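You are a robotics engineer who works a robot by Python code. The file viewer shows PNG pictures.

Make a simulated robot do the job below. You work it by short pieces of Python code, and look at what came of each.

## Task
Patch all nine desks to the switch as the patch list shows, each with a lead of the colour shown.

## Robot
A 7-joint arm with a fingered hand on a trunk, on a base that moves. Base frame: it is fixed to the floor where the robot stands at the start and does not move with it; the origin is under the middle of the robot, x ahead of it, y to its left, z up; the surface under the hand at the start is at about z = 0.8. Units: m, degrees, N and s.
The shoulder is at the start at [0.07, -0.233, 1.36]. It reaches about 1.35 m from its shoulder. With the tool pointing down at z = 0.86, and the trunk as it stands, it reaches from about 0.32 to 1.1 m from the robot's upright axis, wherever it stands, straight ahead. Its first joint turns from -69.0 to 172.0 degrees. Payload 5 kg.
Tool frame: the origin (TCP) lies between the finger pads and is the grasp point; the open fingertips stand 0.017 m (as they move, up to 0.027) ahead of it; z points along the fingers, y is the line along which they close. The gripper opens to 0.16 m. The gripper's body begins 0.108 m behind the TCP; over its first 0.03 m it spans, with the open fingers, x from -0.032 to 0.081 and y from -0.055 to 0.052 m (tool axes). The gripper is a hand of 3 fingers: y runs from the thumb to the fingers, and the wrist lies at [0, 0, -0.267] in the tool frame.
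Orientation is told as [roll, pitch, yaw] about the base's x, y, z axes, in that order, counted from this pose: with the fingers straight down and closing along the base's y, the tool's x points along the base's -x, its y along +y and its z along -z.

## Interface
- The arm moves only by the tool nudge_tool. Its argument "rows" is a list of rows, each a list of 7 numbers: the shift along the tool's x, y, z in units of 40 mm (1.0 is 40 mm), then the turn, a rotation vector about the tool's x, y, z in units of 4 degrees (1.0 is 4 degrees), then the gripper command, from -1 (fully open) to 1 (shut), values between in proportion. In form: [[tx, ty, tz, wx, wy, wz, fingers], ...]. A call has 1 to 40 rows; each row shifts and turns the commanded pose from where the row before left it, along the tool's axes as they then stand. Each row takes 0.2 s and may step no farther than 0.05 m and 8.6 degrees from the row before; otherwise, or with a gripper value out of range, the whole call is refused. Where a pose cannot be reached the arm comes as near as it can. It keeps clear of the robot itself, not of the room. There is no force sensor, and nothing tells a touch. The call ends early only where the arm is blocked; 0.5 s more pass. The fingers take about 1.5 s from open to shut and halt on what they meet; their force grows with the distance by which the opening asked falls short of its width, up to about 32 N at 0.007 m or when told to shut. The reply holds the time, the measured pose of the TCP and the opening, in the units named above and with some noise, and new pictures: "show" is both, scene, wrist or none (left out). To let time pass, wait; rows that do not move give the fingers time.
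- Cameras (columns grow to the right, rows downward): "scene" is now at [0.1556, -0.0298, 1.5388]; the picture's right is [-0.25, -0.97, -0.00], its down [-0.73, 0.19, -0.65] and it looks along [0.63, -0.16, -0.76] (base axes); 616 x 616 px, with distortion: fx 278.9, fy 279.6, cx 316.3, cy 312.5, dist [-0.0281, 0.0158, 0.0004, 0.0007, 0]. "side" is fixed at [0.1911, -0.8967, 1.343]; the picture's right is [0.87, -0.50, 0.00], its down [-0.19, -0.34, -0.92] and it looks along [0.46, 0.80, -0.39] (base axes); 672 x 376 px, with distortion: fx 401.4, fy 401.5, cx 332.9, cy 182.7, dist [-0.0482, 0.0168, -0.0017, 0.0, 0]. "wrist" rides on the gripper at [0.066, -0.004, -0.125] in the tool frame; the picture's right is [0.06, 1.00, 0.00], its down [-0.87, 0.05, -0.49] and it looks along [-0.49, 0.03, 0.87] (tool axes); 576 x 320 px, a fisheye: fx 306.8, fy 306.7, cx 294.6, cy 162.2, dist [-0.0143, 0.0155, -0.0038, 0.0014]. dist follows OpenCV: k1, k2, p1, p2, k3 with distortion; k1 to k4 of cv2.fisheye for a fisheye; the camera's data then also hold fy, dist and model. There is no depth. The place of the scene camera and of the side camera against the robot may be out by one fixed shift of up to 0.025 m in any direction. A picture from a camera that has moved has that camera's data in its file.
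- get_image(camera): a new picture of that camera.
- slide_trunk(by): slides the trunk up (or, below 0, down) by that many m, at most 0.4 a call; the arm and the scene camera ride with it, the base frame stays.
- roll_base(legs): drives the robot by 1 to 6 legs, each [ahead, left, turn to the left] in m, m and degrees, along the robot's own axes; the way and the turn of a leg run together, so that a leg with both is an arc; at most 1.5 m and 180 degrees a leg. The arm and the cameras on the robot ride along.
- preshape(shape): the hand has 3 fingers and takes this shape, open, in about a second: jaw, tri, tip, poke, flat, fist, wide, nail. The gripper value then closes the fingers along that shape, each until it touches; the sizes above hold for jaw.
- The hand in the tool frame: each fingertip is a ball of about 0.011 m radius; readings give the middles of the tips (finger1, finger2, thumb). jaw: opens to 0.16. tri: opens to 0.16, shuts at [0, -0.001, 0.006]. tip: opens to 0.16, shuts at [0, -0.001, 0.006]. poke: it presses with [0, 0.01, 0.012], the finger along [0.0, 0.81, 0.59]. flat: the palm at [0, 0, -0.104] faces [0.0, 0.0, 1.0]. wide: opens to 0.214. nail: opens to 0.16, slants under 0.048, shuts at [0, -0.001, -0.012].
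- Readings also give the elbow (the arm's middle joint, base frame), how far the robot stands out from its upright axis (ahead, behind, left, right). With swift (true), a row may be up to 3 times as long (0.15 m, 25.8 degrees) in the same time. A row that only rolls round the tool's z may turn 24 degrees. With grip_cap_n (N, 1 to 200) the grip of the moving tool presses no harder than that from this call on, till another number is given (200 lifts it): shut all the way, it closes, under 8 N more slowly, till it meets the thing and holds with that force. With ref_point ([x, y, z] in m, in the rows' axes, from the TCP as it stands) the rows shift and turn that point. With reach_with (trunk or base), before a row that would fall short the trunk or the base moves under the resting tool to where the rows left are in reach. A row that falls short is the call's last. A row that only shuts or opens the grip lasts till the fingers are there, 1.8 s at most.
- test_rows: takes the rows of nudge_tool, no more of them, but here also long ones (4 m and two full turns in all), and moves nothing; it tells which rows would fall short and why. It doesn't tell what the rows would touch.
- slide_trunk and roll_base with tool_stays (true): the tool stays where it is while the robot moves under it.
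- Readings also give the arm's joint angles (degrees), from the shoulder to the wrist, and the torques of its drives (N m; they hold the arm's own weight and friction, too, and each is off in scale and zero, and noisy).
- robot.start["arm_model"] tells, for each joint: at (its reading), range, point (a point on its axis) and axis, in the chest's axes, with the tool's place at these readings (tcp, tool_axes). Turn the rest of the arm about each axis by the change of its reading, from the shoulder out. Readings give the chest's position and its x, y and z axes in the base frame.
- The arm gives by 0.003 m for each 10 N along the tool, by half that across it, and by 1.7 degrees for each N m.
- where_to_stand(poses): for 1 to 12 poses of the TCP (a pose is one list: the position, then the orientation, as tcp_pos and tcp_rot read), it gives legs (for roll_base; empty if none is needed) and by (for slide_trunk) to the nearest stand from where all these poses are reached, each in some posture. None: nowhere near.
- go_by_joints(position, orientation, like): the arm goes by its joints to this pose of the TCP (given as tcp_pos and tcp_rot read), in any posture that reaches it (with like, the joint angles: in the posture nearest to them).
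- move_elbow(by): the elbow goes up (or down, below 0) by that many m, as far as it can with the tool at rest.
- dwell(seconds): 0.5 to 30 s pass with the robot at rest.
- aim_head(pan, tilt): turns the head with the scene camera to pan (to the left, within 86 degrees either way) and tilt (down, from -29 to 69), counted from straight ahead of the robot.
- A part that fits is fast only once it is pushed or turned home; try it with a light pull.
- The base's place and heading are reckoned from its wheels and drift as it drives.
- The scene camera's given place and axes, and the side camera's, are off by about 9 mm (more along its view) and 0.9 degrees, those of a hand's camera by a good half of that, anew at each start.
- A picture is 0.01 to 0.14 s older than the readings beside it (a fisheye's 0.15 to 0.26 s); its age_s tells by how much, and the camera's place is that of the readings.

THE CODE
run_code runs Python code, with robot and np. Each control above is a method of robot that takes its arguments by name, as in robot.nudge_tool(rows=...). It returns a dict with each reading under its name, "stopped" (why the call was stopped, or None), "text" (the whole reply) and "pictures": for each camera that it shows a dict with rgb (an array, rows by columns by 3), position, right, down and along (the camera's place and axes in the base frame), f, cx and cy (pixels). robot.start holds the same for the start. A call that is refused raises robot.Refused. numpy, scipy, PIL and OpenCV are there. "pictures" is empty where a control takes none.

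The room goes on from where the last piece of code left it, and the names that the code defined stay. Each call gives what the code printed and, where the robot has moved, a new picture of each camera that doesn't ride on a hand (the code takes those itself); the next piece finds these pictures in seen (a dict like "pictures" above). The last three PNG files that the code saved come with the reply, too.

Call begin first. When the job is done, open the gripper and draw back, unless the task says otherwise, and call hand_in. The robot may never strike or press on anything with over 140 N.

Request:
begin()

```text
The code runs in /workdir/runs/start0.
time: 0.0
tcp_pos: [0.5865, 0.0024, 1.2639]
tcp_rot: [0.2, 0.0, 0.0]
finger_gap: 0.1598
shape: jaw
fingertips: [[0.0152, 0.0892, 0.0068], [-0.0151, 0.0903, 0.0075], [-0.0002, -0.0922, 0.0048]]
joint angles: [132.3, 22.0, -106.8, 119.6, -70.1, 33.6, 97.7]
joint torques: [47.45, 1.35, 12.12, -8.82, 0.33, 0.11, 0.1]
elbow: [0.4743, -0.4097, 1.7099]
trunk travel left (down, up): [-0.75, 0.19]
robot x, y, heading: [-0.0063, -0.0003, 0.0]
stands out: [0.645, 0.28, 0.28, 0.498]
chest position: [0.005, -0.0026, 1.3584]
chest axes: [[1.0, 0.0, -0.004], [0.0, 1.0, 0.0026], [0.004, -0.0026, 1.0]]
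head pan, tilt: [-14.6, 48.9]
at 0 s; pictures: scene, side
```

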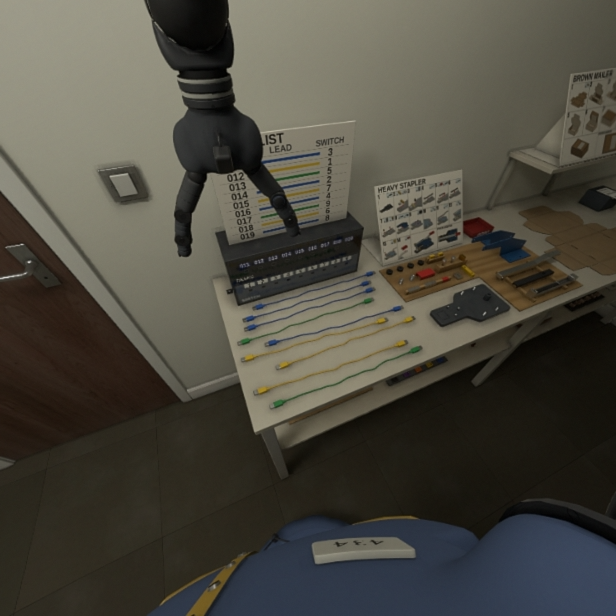

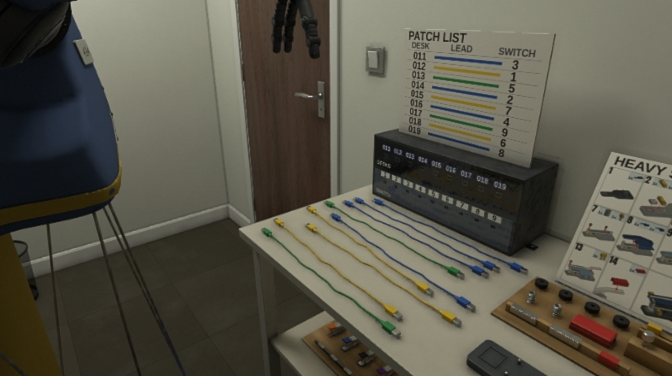

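```python
import json, os
print(robot.start.keys())
for k,v in robot.start.items():
    if k not in ('pictures',):
        print(k, v)
for k,p in robot.start['pictures'].items():
    print(k, {a:(b if a!='rgb' else b.shape) for a,b in p.items()})
from PIL import Image
import cv2
def up(img, box, s, name):
    x0,y0,x1,y1=box
    im=Image.fromarray(img[y0:y1,x0:x1]).resize((int((x1-x0)*s),int((y1-y0)*s)),Image.LANCZOS)
    im.save(name)
up(robot.start['pictures']['side']['rgb'],(360,10,580,270),4,'a.png')
up(robot.start['pictures']['scene']['rgb'],(200,200,440,420),4,'b.png')
w=robot.get_image(camera='wrist')
print(w.keys())
print(w['text'])
Image.fromarray(w['pictures']['wrist']['rgb']).resize((1152,640),Image.LANCZOS).save('c.png')
```

```text
dict_keys(['stopped', 'text', 'time', 'tcp_pos', 'tcp_rot', 'finger_gap', 'shape', 'fingertips', 'joint angles', 'joint torques', 'elbow', 'trunk travel left (down, up)', 'robot x, y, heading', 'stands out', 'chest position', 'chest axes', 'head pan, tilt', 'pictures', 'arm_model'])
stopped None
text time: 0.0
tcp_pos: [0.5865, 0.0024, 1.2639]
tcp_rot: [0.2, 0.0, 0.0]
finger_gap: 0.1598
shape: jaw
fingertips: [[0.0152, 0.0892, 0.0068], [-0.0151, 0.0903, 0.0075], [-0.0002, -0.0922, 0.0048]]
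joint angles: [132.3, 22.0, -106.8, 119.6, -70.1, 33.6, 97.7]
joint torques: [47.45, 1.35, 12.12, -8.82, 0.33, 0.11, 0.1]
elbow: [0.4743, -0.4097, 1.7099]
trunk travel left (down, up): [-0.75, 0.19]
robot x, y, heading: [-0.0063, -0.0003, 0.0]
stands out: [0.645, 0.28, 0.28, 0.498]
chest position: [0.005, -0.0026, 1.3584]
chest axes: [[1.0, 0.0, -0.004], [0.0, 1.0, 0.0026], [0.004, -0.0026, 1.0]]
head pan, tilt: [-14.6, 48.9]
time 0.0
tcp_pos [0.5865, 0.0024, 1.2639]
tcp_rot [0.2, 0.0, 0.0]
finger_gap 0.1598
shape jaw
fingertips [[0.0152, 0.0892, 0.0068], [-0.0151, 0.0903, 0.0075], [-0.0002, -0.0922, 0.0048]]
joint angles [132.3, 22.0, -106.8, 119.6, -70.1, 33.6, 97.7]
joint torques [47.45, 1.35, 12.12, -8.82, 0.33, 0.11, 0.1]
elbow [0.4743, -0.4097, 1.7099]
trunk travel left (down, up) [-0.75, 0.19]
robot x, y, heading [-0.0063, -0.0003, 0.0]
stands out [0.645, 0.28, 0.28, 0.498]
chest position [0.005, -0.0026, 1.3584]
chest axes [[1.0, 0.0, -0.004], [0.0, 1.0, 0.0026], [0.004, -0.0026, 1.0]]
head pan, tilt [-14.6, 48.9]
arm_model {'at': [132.27, 22.01, -106.84, 119.6, -70.13, 33.57, 97.69], 'range': [[-66.0, 170.0], [-23.0, 147.0], [-147.0, 147.0], [2.0, 144.0], [-84.0, 84.0], [-115.0, 115.0], [-172.0, 172.0]], 'point': [[0.0646, -0.1417, 0.0012], [0.0646, -0.2297, 0.0014], [0.1797, -0.2925, 0.1071], [0.4658, -0.4058, 0.3547], [0.5233, 0.004, 0.2541], [0.5755, 0.0106, 0.1759], [0.5759, 0.0104, 0.1209]], 'axis': [[0.0, -1.0, 0.0026], [0.6756, -0.0019, -0.7373], [0.6835, -0.3732, 0.6273], [-0.5666, 0.2706, 0.7783], [0.8216, 0.1138, 0.5585], [-0.1338, 0.991, -0.0052], [0.0073, -0.0042, -1.0]], 'slides': [False, False, False, False, False, False, False], 'tcp': [0.5774, 0.0095, -0.0908], 'tool_axes': [[-1.0, 0.0, -0.0073], [0.0, 1.0, -0.0042], [0.0073, -0.0042, -1.0]]}
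scene {'position': array([ 0.1556, -0.0298,  1.5388]), 'right': array([-0.2518, -0.9678, -0.0015]), 'down': array([-0.7324,  0.1916, -0.6534]), 'along': array([ 0.6326, -0.1634, -0.7571]), 'f': 278.9, 'cx': 316.3, 'cy': 312.5, 'fy': 279.6, 'dist': array([-0.0281,  0.0158,  0.0004,  0.0007,  0.    ]), 'model': 'radial', 'age_s': 0.026, 'rgb': (616, 616, 3)}
wrist {'position': array([ 5.2030e-01, -7.0000e-04,  1.3883e+00]), 'right': array([-6.280e-02,  9.981e-01,  6.000e-04]), 'down': array([0.8691, 0.0544, 0.4916]), 'along': array([ 0.4906,  0.0314, -0.8707]), 'f': 306.8, 'cx': 294.6, 'cy': 162.2, 'fy': 306.7, 'dist': array([-0.0143,  0.0155, -0.0038,  0.0014]), 'model': 'fisheye', 'age_s': 0.19, 'rgb': (320, 576, 3)}
side {'position': array([ 0.1911, -0.8967,  1.343 ]), 'right': array([ 0.8689, -0.4951,  0.    ]), 'down': array([-0.1925, -0.3378, -0.9213]), 'along': array([ 0.4561,  0.8005, -0.3888]), 'f': 401.4, 'cx': 332.9, 'cy': 182.7, 'fy': 401.5, 'dist': array([-0.0482,  0.0168, -0.0017,  0.    ,  0.    ]), 'model': 'radial', 'age_s': 0.046, 'rgb': (376, 672, 3)}
dict_keys(['stopped', 'text', 'taken', 'pictures'])
taken
at 0 s; pictures: a.png, b.png, c.png
```

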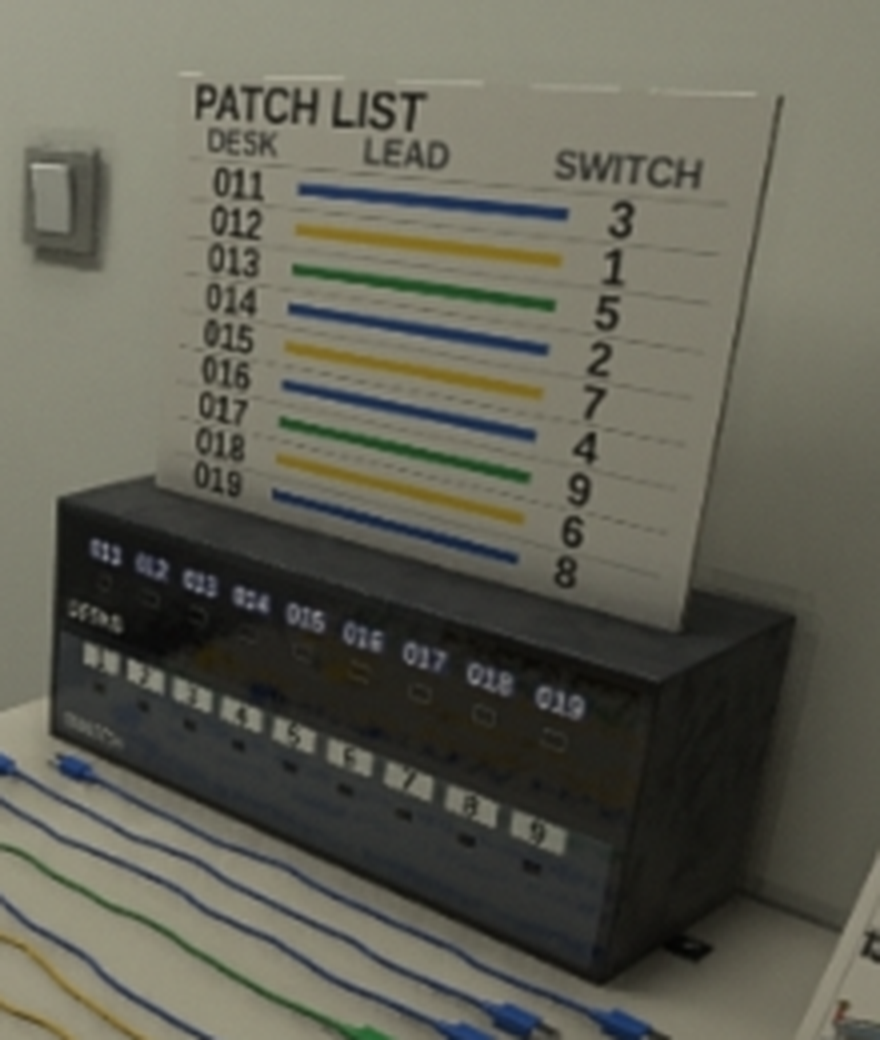

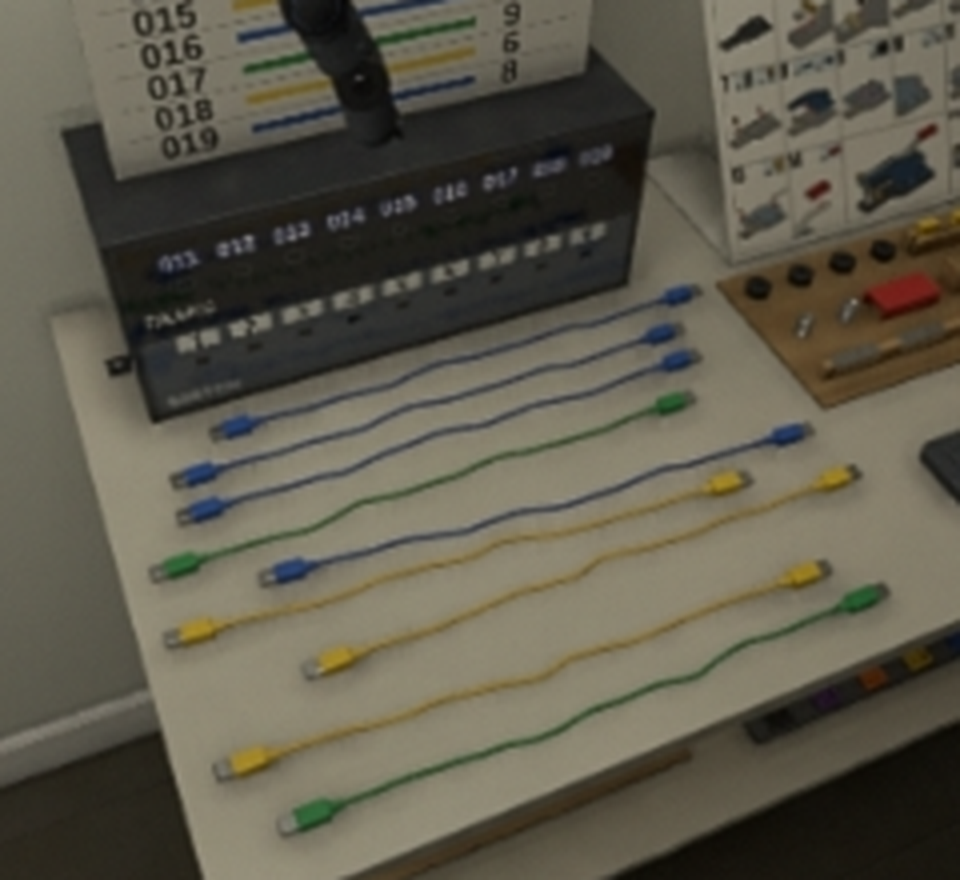

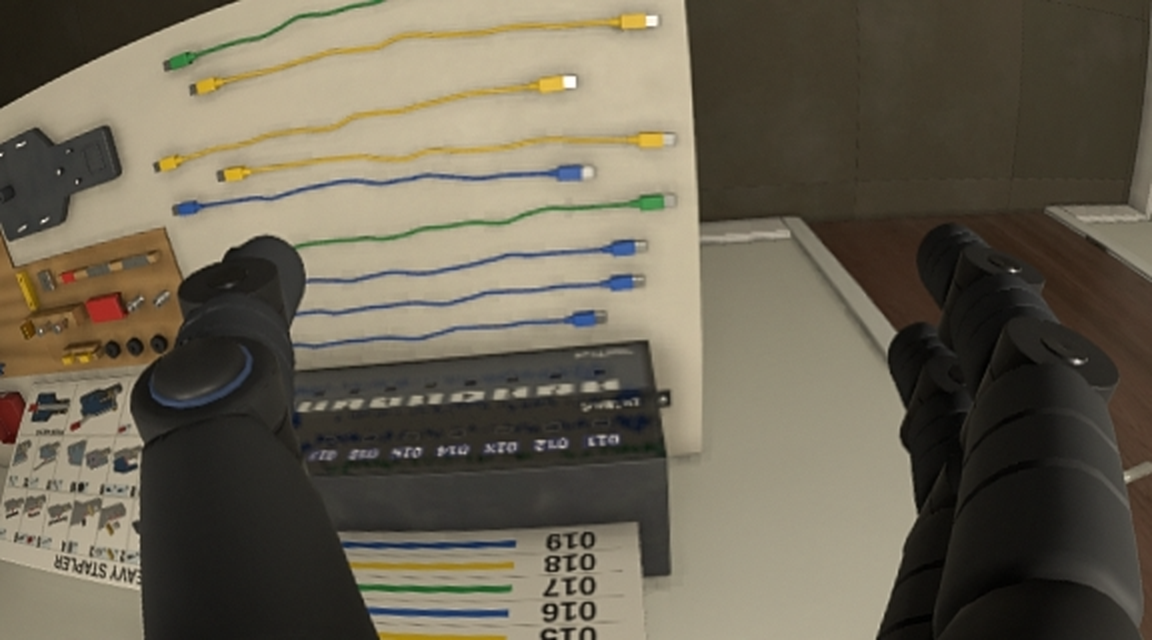

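```python
import time
from scipy.spatial.transform import Rotation as Rot
from scipy.optimize import least_squares
R0=np.diag([-1.,1,-1])
def rpy2R(r): return Rot.from_euler('xyz',r,degrees=True).as_matrix()@R0
def R2rpy(R): return Rot.from_matrix(R@R0.T).as_euler('xyz',degrees=True)
def camR(c):
    M=np.array([c['right'],c['down'],c['along']]).T
    u,s,vt=np.linalg.svd(M); return u@vt
def Kmat(c): return np.array([[c['f'],0,c['cx']],[0,c['fy'],c['cy']],[0,0,1.]])
def unproj_local(c,uv):
    uv=np.array(uv,float).reshape(-1,1,2)
    if c['model']=='fisheye':
        n=cv2.fisheye.undistortPoints(uv,Kmat(c),np.array(c['dist'],float))
    else:
        n=cv2.undistortPoints(uv,Kmat(c),np.array(c['dist'],float))
    n=n.reshape(-1,2); d=np.c_[n,np.ones(len(n))]
    return d/np.linalg.norm(d,axis=1)[:,None]
def rays(c,uv): return unproj_local(c,uv)@camR(c).T
def proj_local(c,P):
    P=np.array(P,float).reshape(-1,3)
    if c['model']=='fisheye':
        r=np.hypot(P[:,0],P[:,1]); th=np.arctan2(r,P[:,2]); k=c['dist']
        td=th*(1+k[0]*th**2+k[1]*th**4+k[2]*th**6+k[3]*th**8)
        s=td/np.maximum(r,1e-12)
        return np.c_[c['f']*P[:,0]*s+c['cx'],c['fy']*P[:,1]*s+c['cy']]
    uv,_=cv2.projectPoints(P.reshape(-1,1,3),np.zeros(3),np.zeros(3),Kmat(c),np.array(c['dist'],float))
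    return uv.reshape(-1,2)
def proj(c,P): return proj_local(c,(np.array(P,float).reshape(-1,3)-c['position'])@camR(c))
def onplane(c,uv,z=0.8,n=(0,0,1)):
    d=rays(c,uv); n=np.array(n,float); t=(z-c['position']@n)/(d@n)
    return c['position']+d*t[:,None]
def tri(obs):
    A=np.zeros((3,3));b=np.zeros(3)
    for c,uv in obs:
        d=rays(c,uv)[0]; M=np.eye(3)-np.outer(d,d); A+=M; b+=M@c['position']
    p=np.linalg.solve(A,b)
    return p,[np.round(proj(c,p)[0]-uv,1) for c,uv in obs]
S=robot.start['pictures']; sc,sd,wr=S['scene'],S['side'],S['wrist']
np.set_printoptions(precision=4,suppress=True,linewidth=160)
def A(x,y): return (360+x/4-.5,10+y/4-.5)
def B(x,y): return (200+x/4-.5,200+y/4-.5)
def C(x,y): return (x/2-.5,y/2-.5)
print('front bottom left',tri([(sd,A(52,737)),(sc,B(155,420)),(wr,C(648,341))]))
print('front top left',tri([(sd,A(58,498)),(sc,B(103,250)),(wr,C(665,457))]))
print('front bottom right',tri([(sd,A(603,982)),(sc,B(628,285))]))
print('front top right',tri([(sd,A(657,683)),(sc,B(653,110))]))
print('port1',tri([(sd,A(99,687)),(sc,B(203,360)),(wr,C(600,372))]))
print('port9',tri([(sd,A(532,867)),(sc,B(587,254))]))
print('d11',tri([(sd,A(104,582)),(sc,B(188,287))]))
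print('d19',tri([(sd,A(553,740)),(sc,B(597,188))]))
for n,uv in [('b1L',B(235,427)),('b1R',B(680,295)),('g9L',B(315,815)),('g9R',B(860,600))]:
    print(n,onplane(sc,uv,0.805))
```

```text
front bottom left (array([0.8831, 0.0784, 0.7967]), [array([-3.3,  1.4]), array([-1.3,  0.4]), array([-4.4,  4.8])])
front top left (array([0.8796, 0.0773, 0.9961]), [array([-3.2,  2.3]), array([-1.9, -0.2]), array([-5.7,  5.5])])
front bottom right (array([ 0.9533, -0.4034,  0.8066]), [array([-2.8,  3.1]), array([ 0.1, -2.5])])
front top right (array([ 0.9501, -0.4035,  1.0035]), [array([-1.8,  2.3]), array([ 0.2, -1.9])])
port1 (array([0.8866, 0.0238, 0.858 ]), [array([-3.4,  2.1]), array([-1.4, -0.1]), array([-4.4,  4.8])])
port9 (array([ 0.9408, -0.351 ,  0.8647]), [array([-2.3,  2.6]), array([ 0.1, -2.2])])
d11 (array([0.887 , 0.0153, 0.9474]), [array([-1.5,  1.8]), array([-0.1, -2.2])])
d19 (array([ 0.9353, -0.3521,  0.9479]), [array([-3.2,  3.9]), array([ 0.2, -3.3])])
b1L [[0.8493 0.0039 0.805 ]]
b1R [[ 0.9137 -0.4435  0.805 ]]
g9L [[ 0.48  -0.006  0.805]]
g9R [[ 0.5437 -0.4467  0.805 ]]
at 0 s; pictures: none, as the robot has not moved
```

```python
class St: pass
st=St(); st.r=robot.start; st.g=-1.0
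def pose(r=None):
    r=r or st.r
    return np.array(r['tcp_pos'],float), rpy2R(r['tcp_rot'])
def mkrows(p,R,p1,R1,g,step=0.03,astep=6.0,n=None):
    rv=Rot.from_matrix(R.T@R1).as_rotvec()
    if n is None:
        n=max(1,int(np.ceil(max(np.linalg.norm(p1-p)/step,np.degrees(np.linalg.norm(rv))/astep))))
    rows=[];Rc=R.copy();dR=Rot.from_rotvec(rv/n).as_matrix()
    for i in range(n):
        t=Rc.T@((p1-p)/n)
        rows.append([*(t/0.04),*(np.degrees(rv/n)/4),g]); Rc=Rc@dR
    return [[float(x) for x in r] for r in rows]
def nudge(rows,**k):
    r=None
    for i in range(0,len(rows),40):
        r=robot.nudge_tool(rows=rows[i:i+40],**k); st.r=r
        if r['stopped']: print('STOPPED',r['stopped']); break
    return r
def brief(r=None):
    r=r or st.r
    print('t',r['time'],'pos',r['tcp_pos'],'rot',r['tcp_rot'],'gap',r['finger_gap'],'q',r['joint angles'])
def wimg():
    return robot.get_image(camera='wrist')['pictures']['wrist']
def save(c,name,s=2,box=None,flip=False):
    img=c['rgb'] if isinstance(c,dict) else c
    if box: img=img[box[1]:box[3],box[0]:box[2]]
    if flip: img=img[::-1,::-1]
    Image.fromarray(np.ascontiguousarray(img)).resize((int(img.shape[1]*s),int(img.shape[0]*s)),Image.LANCZOS).save(name)
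ims=[]
for sh in ['tri','tip','nail','jaw']:
    r=robot.preshape(shape=sh); print(sh,r['fingertips'],r['finger_gap'])
    for g in [0.5,0.8,1.0]:
        r=nudge([[0,0,0,0,0,0,g]]); r=robot.dwell(seconds=0.5); print('  ',g,r['fingertips'],r['finger_gap'])
        if g==0.8: ims.append(wimg()['rgb'])
    nudge([[0,0,0,0,0,0,0.]])
save(np.vstack([np.hstack(ims[:2]),np.hstack(ims[2:])]),'a.png',1.5)
print(st.r['text'])
```

```text
tri [[0.0152, 0.0892, 0.0068], [-0.0151, 0.0903, 0.0075], [-0.0002, -0.0922, 0.0048]] 0.1598
   0.5 [[0.016, 0.0301, 0.0062], [-0.0145, 0.0304, 0.0059], [-0.0003, -0.0319, 0.0055]] 0.0398
   0.8 [[0.0157, 0.0185, 0.0056], [-0.015, 0.0192, 0.0061], [0.0005, -0.0187, 0.0037]] 0.0166
   1.0 [[0.014, 0.0025, 0.0043], [-0.0151, 0.0038, 0.0046], [-0.0004, -0.0046, 0.0022]] 0.0
tip [[0.0148, 0.0891, 0.0073], [-0.0153, 0.0892, 0.0065], [0.0001, -0.0912, 0.0056]] 0.1588
   0.5 [[0.0146, 0.03, 0.0058], [-0.0141, 0.03, 0.0064], [0.0004, -0.0328, 0.0055]] 0.04
   0.8 [[0.0141, 0.0179, 0.0055], [-0.0149, 0.0183, 0.0053], [-0.0007, -0.0203, 0.0041]] 0.0152
   1.0 [[0.0153, 0.0041, 0.0048], [-0.0153, 0.0041, 0.0047], [-0.0003, -0.0035, 0.0022]] 0.0
nail [[0.0148, 0.0887, 0.0079], [-0.0144, 0.0889, 0.0068], [0.0004, -0.0911, 0.0059]] 0.16
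   0.5 [[0.0154, 0.0301, -0.0122], [-0.0144, 0.0299, -0.012], [-0.0004, -0.0321, -0.0126]] 0.0392
   0.8 [[0.0148, 0.0173, -0.0121], [-0.0146, 0.0174, -0.0118], [0.0, -0.0195, -0.013]] 0.0155
   1.0 [[0.0144, 0.0041, -0.0144], [-0.0151, 0.0037, -0.0144], [0.0, -0.0049, -0.0162]] 0.0
jaw [[0.0149, 0.0892, 0.0073], [-0.0154, 0.0881, 0.0072], [0.0003, -0.0904, 0.0052]] 0.1589
   0.5 [[0.0151, 0.0304, 0.0055], [-0.0151, 0.0304, 0.0065], [-0.0003, -0.0319, 0.0037]] 0.0414
   0.8 [[0.0147, 0.0182, 0.0059], [-0.0151, 0.0182, 0.0065], [-0.0007, -0.0201, 0.0042]] 0.0163
   1.0 [[0.015, 0.002, 0.0036], [-0.0148, 0.0022, 0.0053], [0.0007, -0.0059, 0.0033]] 0.0
time: 37.2
tcp_pos: [0.586, 0.0052, 1.2659]
tcp_rot: [0.2, 0.1, 0.0]
finger_gap: 0.0803
shape: jaw
fingertips: [[0.0143, 0.0507, 0.0062], [-0.0148, 0.0515, 0.0059], [0.0003, -0.0516, 0.0048]]
joint angles: [132.3, 21.9, -106.7, 119.6, -70.1, 33.7, 97.9]
joint torques: [47.42, 1.89, 11.88, -8.76, 0.3, 0.12, 0.14]
elbow: [0.4737, -0.411, 1.7104]
joints allow a turn about the tool's z of: [70.0, -280.0]
trunk travel left (down, up): [-0.75, 0.19]
robot x, y, heading: [-0.0063, -0.0003, 0.0]
stands out: [0.644, 0.28, 0.28, 0.497]
chest position: [0.005, -0.0026, 1.3584]
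chest axes: [[1.0, 0.0, -0.004], [0.0, 1.0, 0.0026], [0.004, -0.0026, 1.0]]
head pan, tilt: [-14.6, 48.9]
at 37 s; pictures: scene, side, a.png
```

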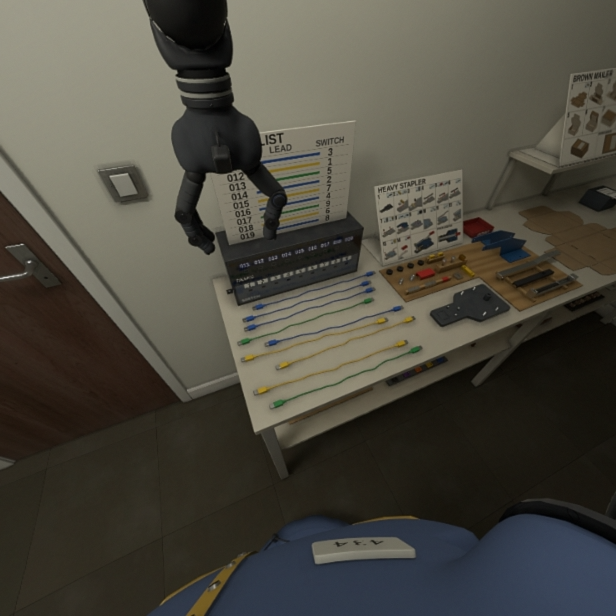

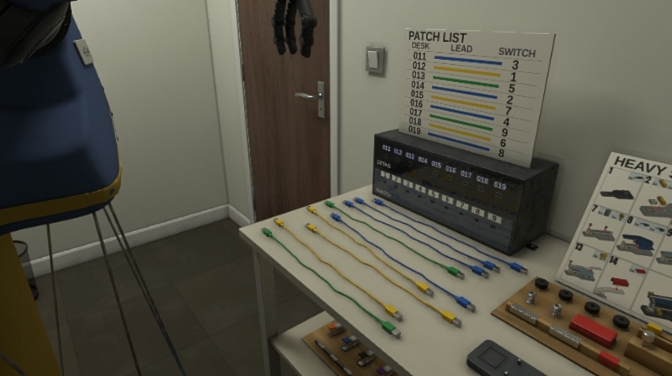

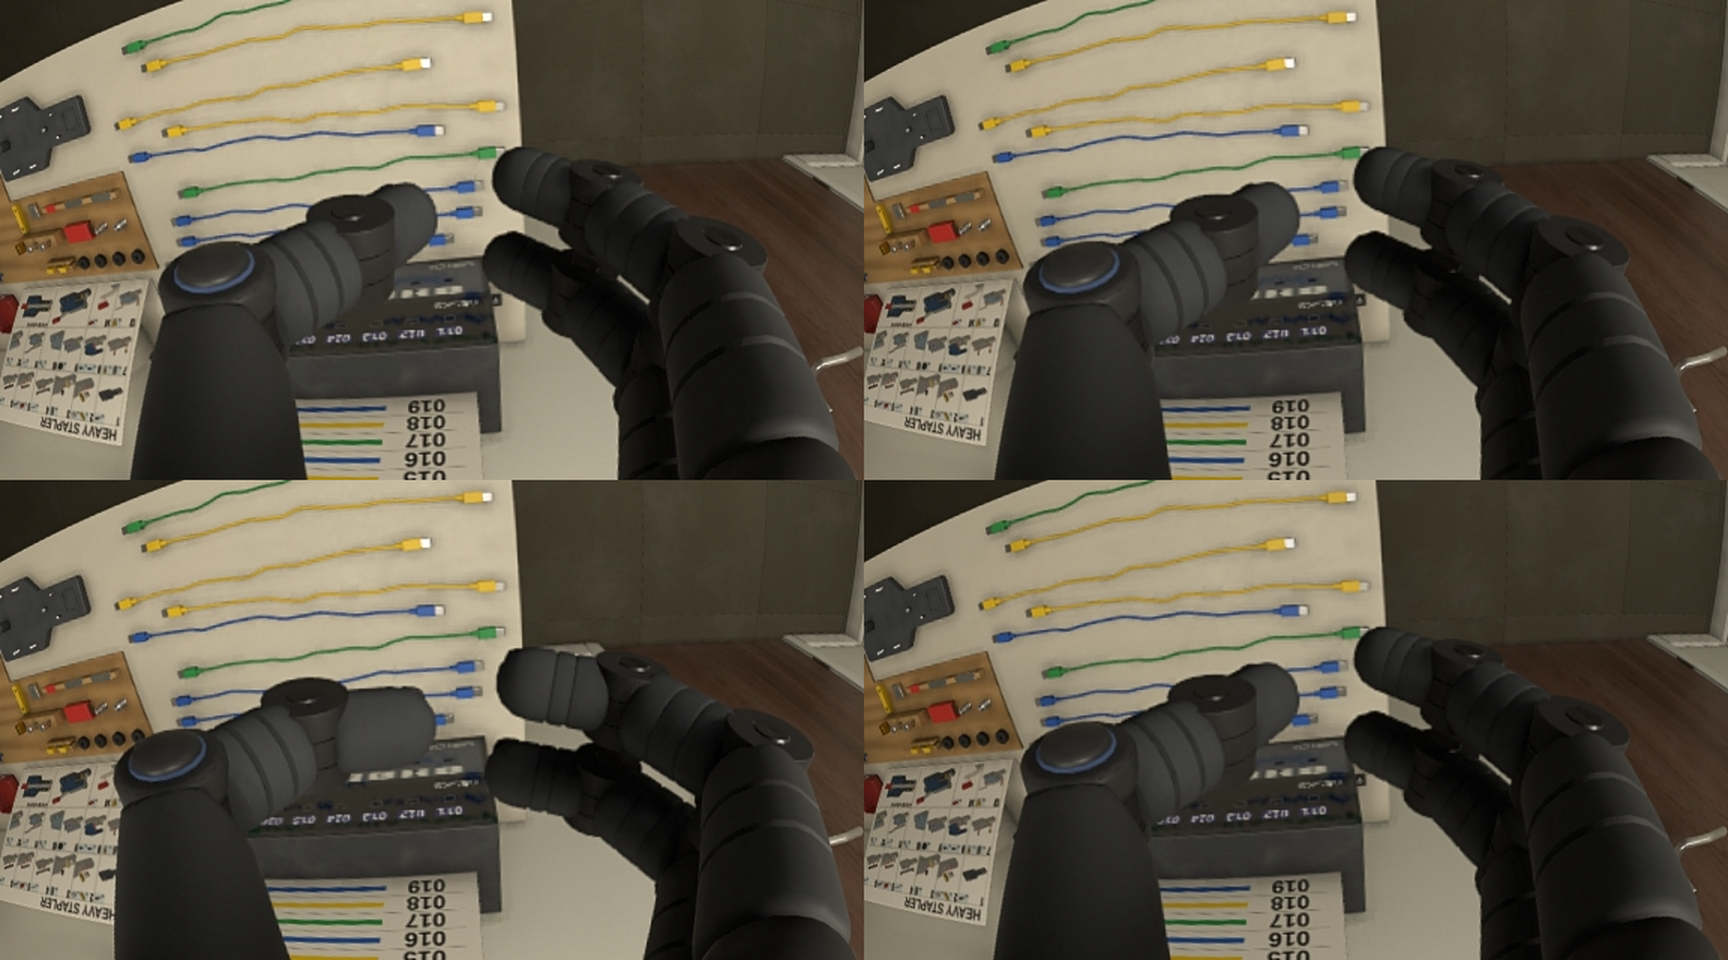

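```python
P=[];Q=[];J=[]
for i in range(8):
    r=robot.dwell(seconds=0.5); P.append(r['tcp_pos']);Q.append(r['tcp_rot']);J.append(r['joint angles'])
st.r=r
print(np.mean(P,0),np.std(P,0),np.mean(Q,0),np.std(Q,0),np.std(J,0))
def move(p1,R1=None,g=None,step=0.03,astep=6.0,**k):
    p,R=pose()
    if R1 is None: R1=R
    elif np.shape(R1)==(3,): R1=rpy2R(R1)
    if g is not None: st.g=g
    return nudge(mkrows(p,R,np.array(p1,float),R1,st.g,step,astep),**k)
st.g=-0.2
r=move([0.58,0.0,1.0],[0,0,0]); brief()
robot.dwell(seconds=0.5)
c=wimg(); save(c,'a.png'); views=[c]
r=move([0.55,0.0,0.88],[0,0,0]); brief()
robot.dwell(seconds=0.5)
c=wimg(); save(c,'b.png'); views.append(c)
```

```text
[0.586  0.0052 1.2659] [0. 0. 0.] [0.2 0.1 0. ] [0. 0. 0.] [0. 0. 0. 0. 0. 0. 0.]
t 43.7 pos [0.5799, -0.0014, 1.0] rot [-0.2, -0.1, -0.1] gap 0.0946 q [113.2, 18.2, -117.7, 123.8, -61.9, 7.4, 102.1]
t 45.7 pos [0.5507, 0.0005, 0.8779] rot [-0.3, -0.1, -0.1] gap 0.0946 q [103.2, 15.6, -122.7, 123.1, -59.1, -4.5, 102.6]
at 46 s; pictures: scene, side, a.png, b.png
```

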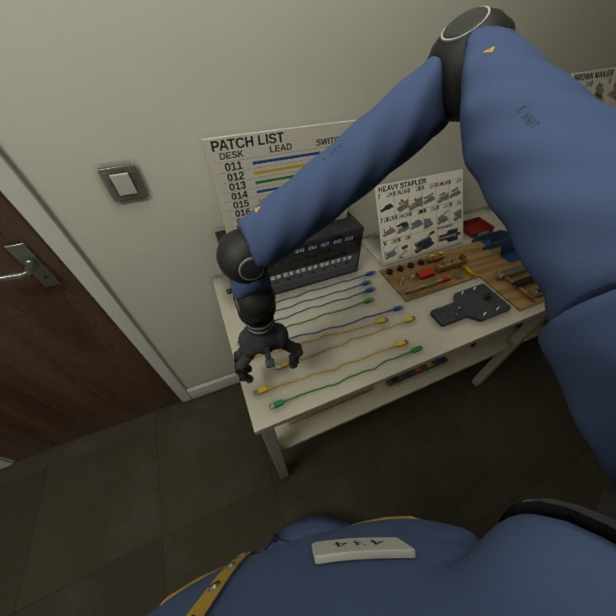

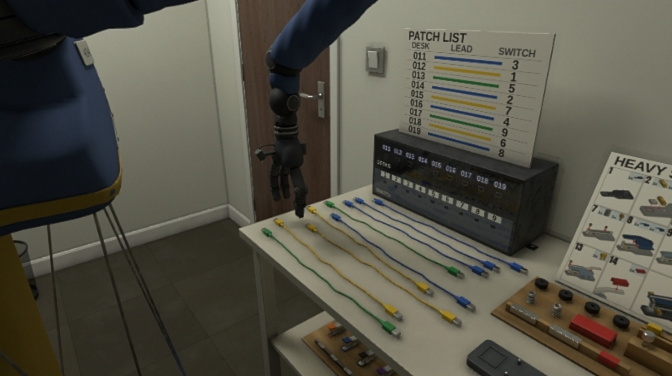

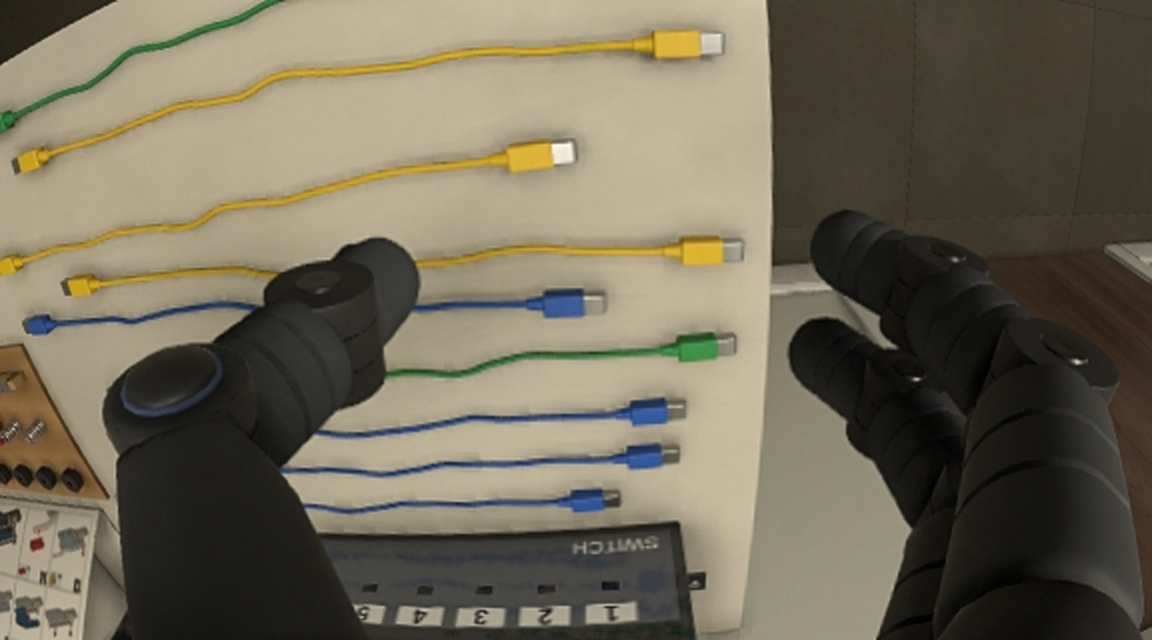

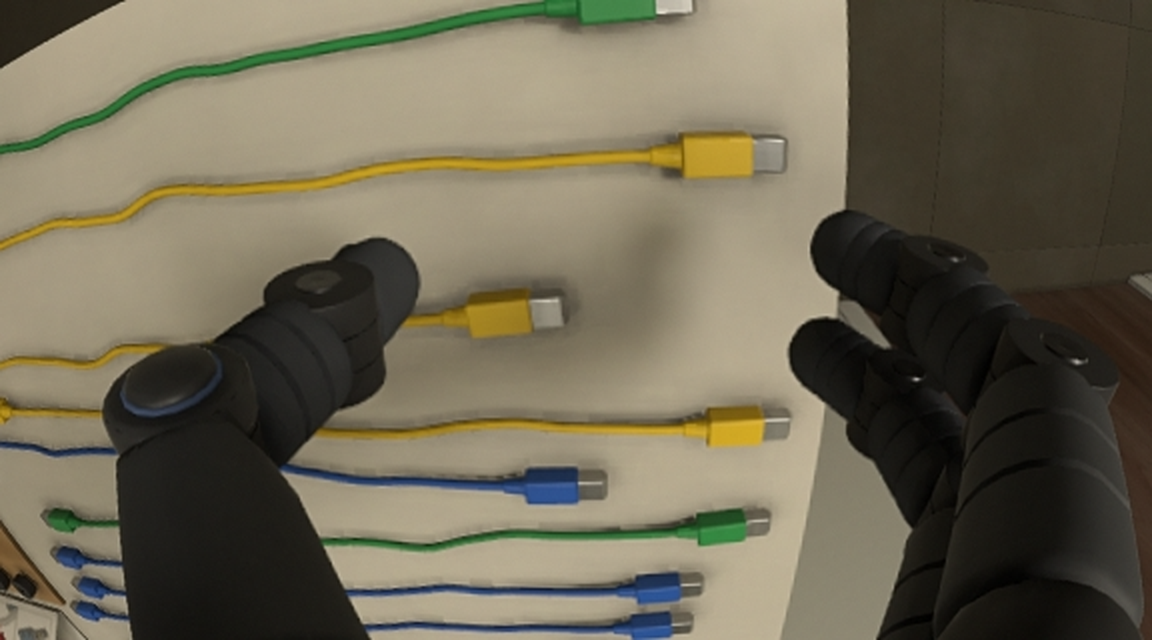

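```python
def shot(wait=0.5):
    if wait: st.r=robot.dwell(seconds=wait)
    c=wimg(); c['tcp'],c['R']=pose(); c['q']=np.array(st.r['joint angles']); c['tips']=np.array(st.r['fingertips']); c['t']=st.r['time']
    return c
views=[]
st.g=-1
move([0.6,0.0,0.95],[0,0,0])
r=move([0.78,-0.05,0.92],[0,-40,8]); brief()
c=shot(); views.append(c); save(c,'a.png',2,flip=True)
r=move([0.84,-0.05,0.88],[0,-40,8]); brief()
c=shot(); views.append(c); save(c,'b.png',2,flip=True)
r=move([0.84,-0.05,0.95],[0,-50,8]); brief()
c=shot(); views.append(c); save(c,'c.png',2,flip=True)
print(st.r['text'])
```

```text
t 49.4 pos [0.7787, -0.0498, 0.9203] rot [-0.1, -40.0, 8.2] gap 0.1592 q [101.7, 25.4, -125.0, 119.0, -50.9, -44.1, 77.5]
t 51.0 pos [0.8409, -0.0491, 0.8816] rot [0.3, -40.0, 7.9] gap 0.1592 q [98.4, 25.0, -126.0, 109.8, -42.7, -41.3, 67.7]
t 52.5 pos [0.8383, -0.0488, 0.9476] rot [0.0, -50.0, 7.8] gap 0.1592 q [101.4, 26.5, -125.4, 115.9, -42.8, -51.9, 69.3]
time: 53.0
tcp_pos: [0.8399, -0.0483, 0.9483]
tcp_rot: [0.1, -50.2, 8.0]
finger_gap: 0.1592
shape: jaw
fingertips: [[0.0148, 0.0906, 0.0066], [-0.015, 0.0911, 0.0061], [0.0005, -0.0909, 0.0046]]
joint angles: [101.4, 26.5, -125.4, 116.0, -42.8, -52.1, 69.4]
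joint torques: [58.84, 1.15, 13.85, -1.4, 1.26, -0.79, 0.1]
elbow: [0.5786, -0.4558, 1.4368]
trunk travel left (down, up): [-0.75, 0.19]
robot x, y, heading: [-0.0063, -0.0003, 0.0]
stands out: [0.872, 0.28, 0.28, 0.555]
chest position: [0.0056, -0.0039, 1.3573]
chest axes: [[1.0, 0.0, -0.0047], [0.0, 1.0, 0.0031], [0.0047, -0.0031, 1.0]]
head pan, tilt: [-14.6, 48.9]
at 53 s; pictures: scene, side, a.png, b.png, c.png
```

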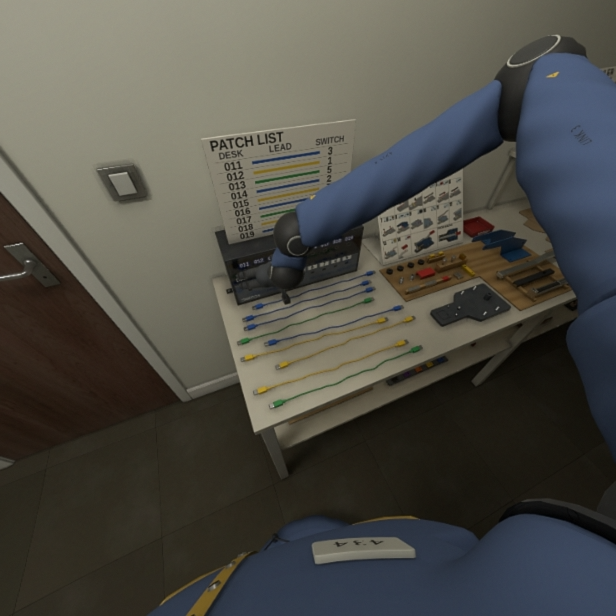

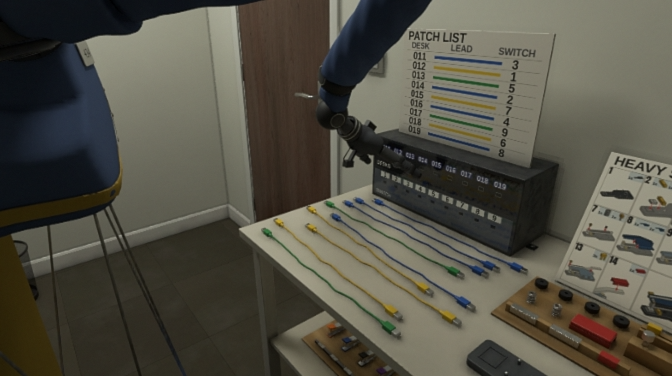

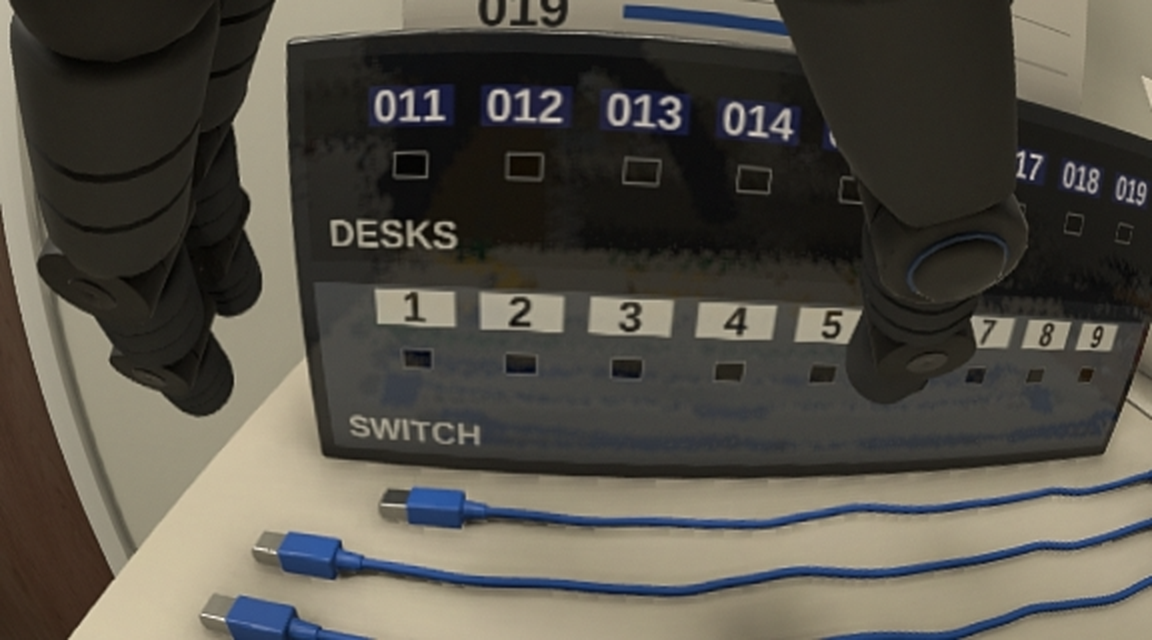

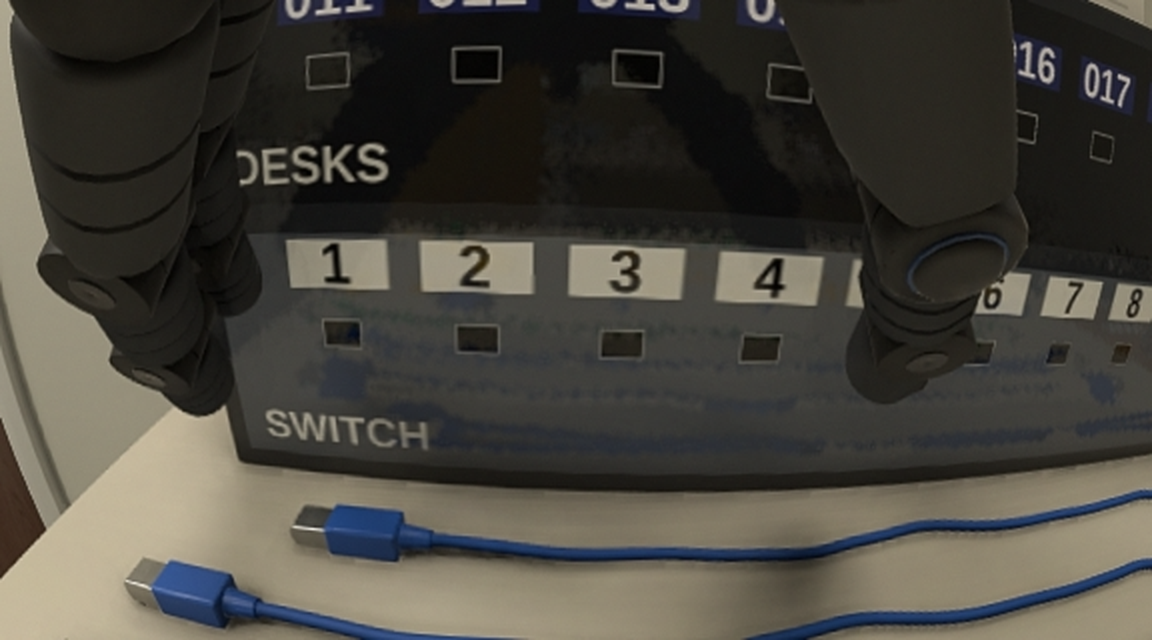

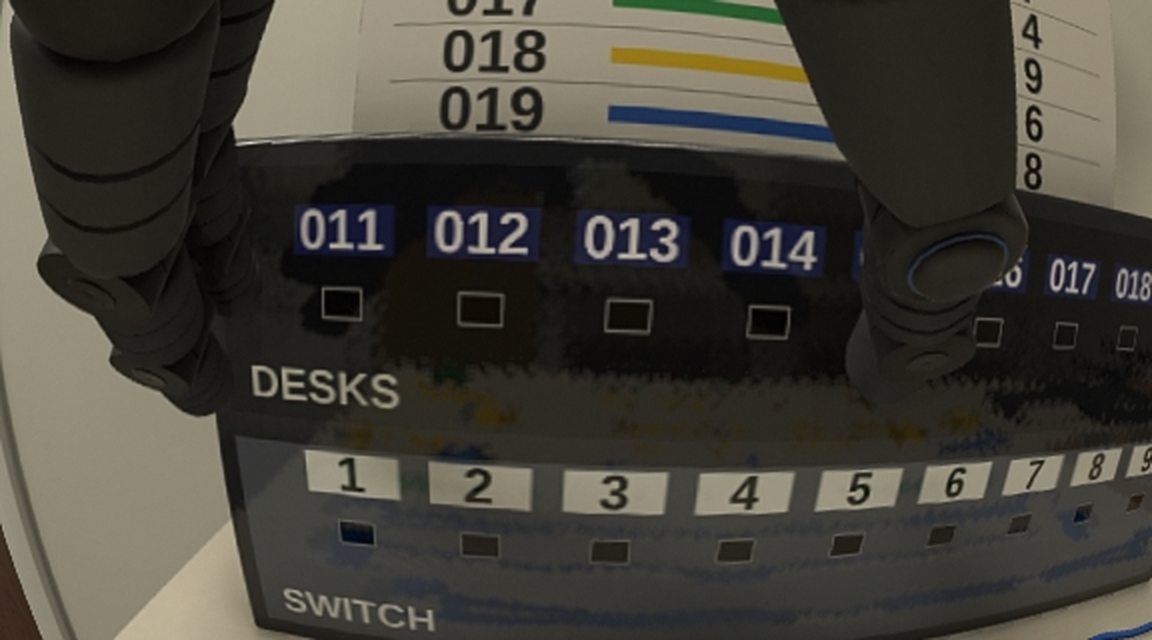

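```python
plan=[([0.80,-0.15,0.95],[0,-50,8]),([0.85,-0.17,0.89],[0,-35,8]),([0.86,-0.28,0.90],[0,-40,8]),([0.86,-0.33,0.96],[0,-45,8]),
      ([0.80,-0.30,0.93],[0,-40,35]),([0.80,-0.20,0.93],[0,-40,30]),([0.78,-0.12,0.93],[0,-40,-20]),([0.77,-0.02,0.93],[0,-35,-25]),
      ([0.78,-0.15,0.92],[20,-30,-5]),([0.78,-0.18,0.92],[-20,-30,20]),([0.82,-0.12,0.88],[0,-15,8]),([0.84,-0.25,0.88],[0,-15,8]),([0.72,-0.18,0.95],[0,-25,8])]
for p,o in plan:
    r=move(p,o); brief()
    if r['stopped']: break
    views.append(shot(1.0))
def mont(ims,name,nc=3,s=1.0,flip=True):
    ims=[(i['rgb'] if isinstance(i,dict) else i) for i in ims]
    if flip: ims=[i[::-1,::-1] for i in ims]
    while len(ims)%nc: ims.append(np.zeros_like(ims[0]))
    save(np.vstack([np.hstack(ims[i:i+nc]) for i in range(0,len(ims),nc)]),name,s)
mont(views[3:],'a.png')
```

```text
t 54.9 pos [0.7991, -0.151, 0.9527] rot [0.0, -50.0, 7.8] gap 0.1592 q [98.4, 42.2, -123.5, 123.4, -35.3, -54.7, 53.0]
t 57.5 pos [0.8496, -0.1689, 0.8885] rot [0.4, -34.8, 7.7] gap 0.1592 q [97.3, 38.7, -121.9, 109.9, -42.7, -33.5, 54.3]
t 60.3 pos [0.8599, -0.2802, 0.9029] rot [-0.6, -39.9, 8.1] gap 0.1592 q [95.4, 51.4, -120.7, 110.9, -33.8, -34.8, 38.0]
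t 62.4 pos [0.8608, -0.3303, 0.9595] rot [0.1, -45.0, 8.2] gap 0.1592 q [97.8, 59.5, -119.3, 114.0, -30.0, -34.1, 30.6]
t 64.7 pos [0.8001, -0.3017, 0.9293] rot [-0.5, -40.2, 35.8] gap 0.1592 q [97.0, 63.8, -120.5, 114.1, -26.2, -13.9, 4.8]
t 67.6 pos [0.7995, -0.1984, 0.9286] rot [0.1, -40.1, 29.9] gap 0.1592 q [94.1, 54.2, -117.4, 117.2, -29.3, -26.2, 18.8]
t 71.0 pos [0.7823, -0.1202, 0.9313] rot [0.0, -40.0, -20.1] gap 0.1592 q [100.1, 20.3, -121.8, 115.5, -78.7, -39.9, 118.9]
t 73.3 pos [0.7705, -0.0187, 0.9289] rot [0.0, -34.7, -25.1] gap 0.1592 q [105.9, 6.1, -126.5, 109.7, -73.5, -24.2, 128.7]
t 76.7 pos [0.7795, -0.1546, 0.9208] rot [19.8, -30.2, -5.0] gap 0.1592 q [105.2, 44.4, -130.7, 118.9, -28.5, -25.3, 60.8]
t 79.3 pos [0.7784, -0.1787, 0.922] rot [-19.4, -29.9, 20.2] gap 0.1592 q [102.9, 29.9, -125.1, 117.9, -66.2, -37.7, 71.2]
t 82.2 pos [0.8209, -0.1181, 0.8793] rot [0.1, -15.4, 8.0] gap 0.1592 q [97.8, 29.9, -118.1, 101.8, -57.8, -12.1, 61.9]
t 85.4 pos [0.8384, -0.2495, 0.8823] rot [0.0, -14.8, 7.7] gap 0.1592 q [99.1, 40.2, -120.4, 100.4, -55.6, -9.2, 50.7]
t 88.1 pos [0.7202, -0.1815, 0.9473] rot [-0.2, -24.9, 8.4] gap 0.1592 q [103.1, 42.4, -118.9, 124.1, -59.5, -26.6, 68.2]
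at 89 s; pictures: scene, side, a.png
```

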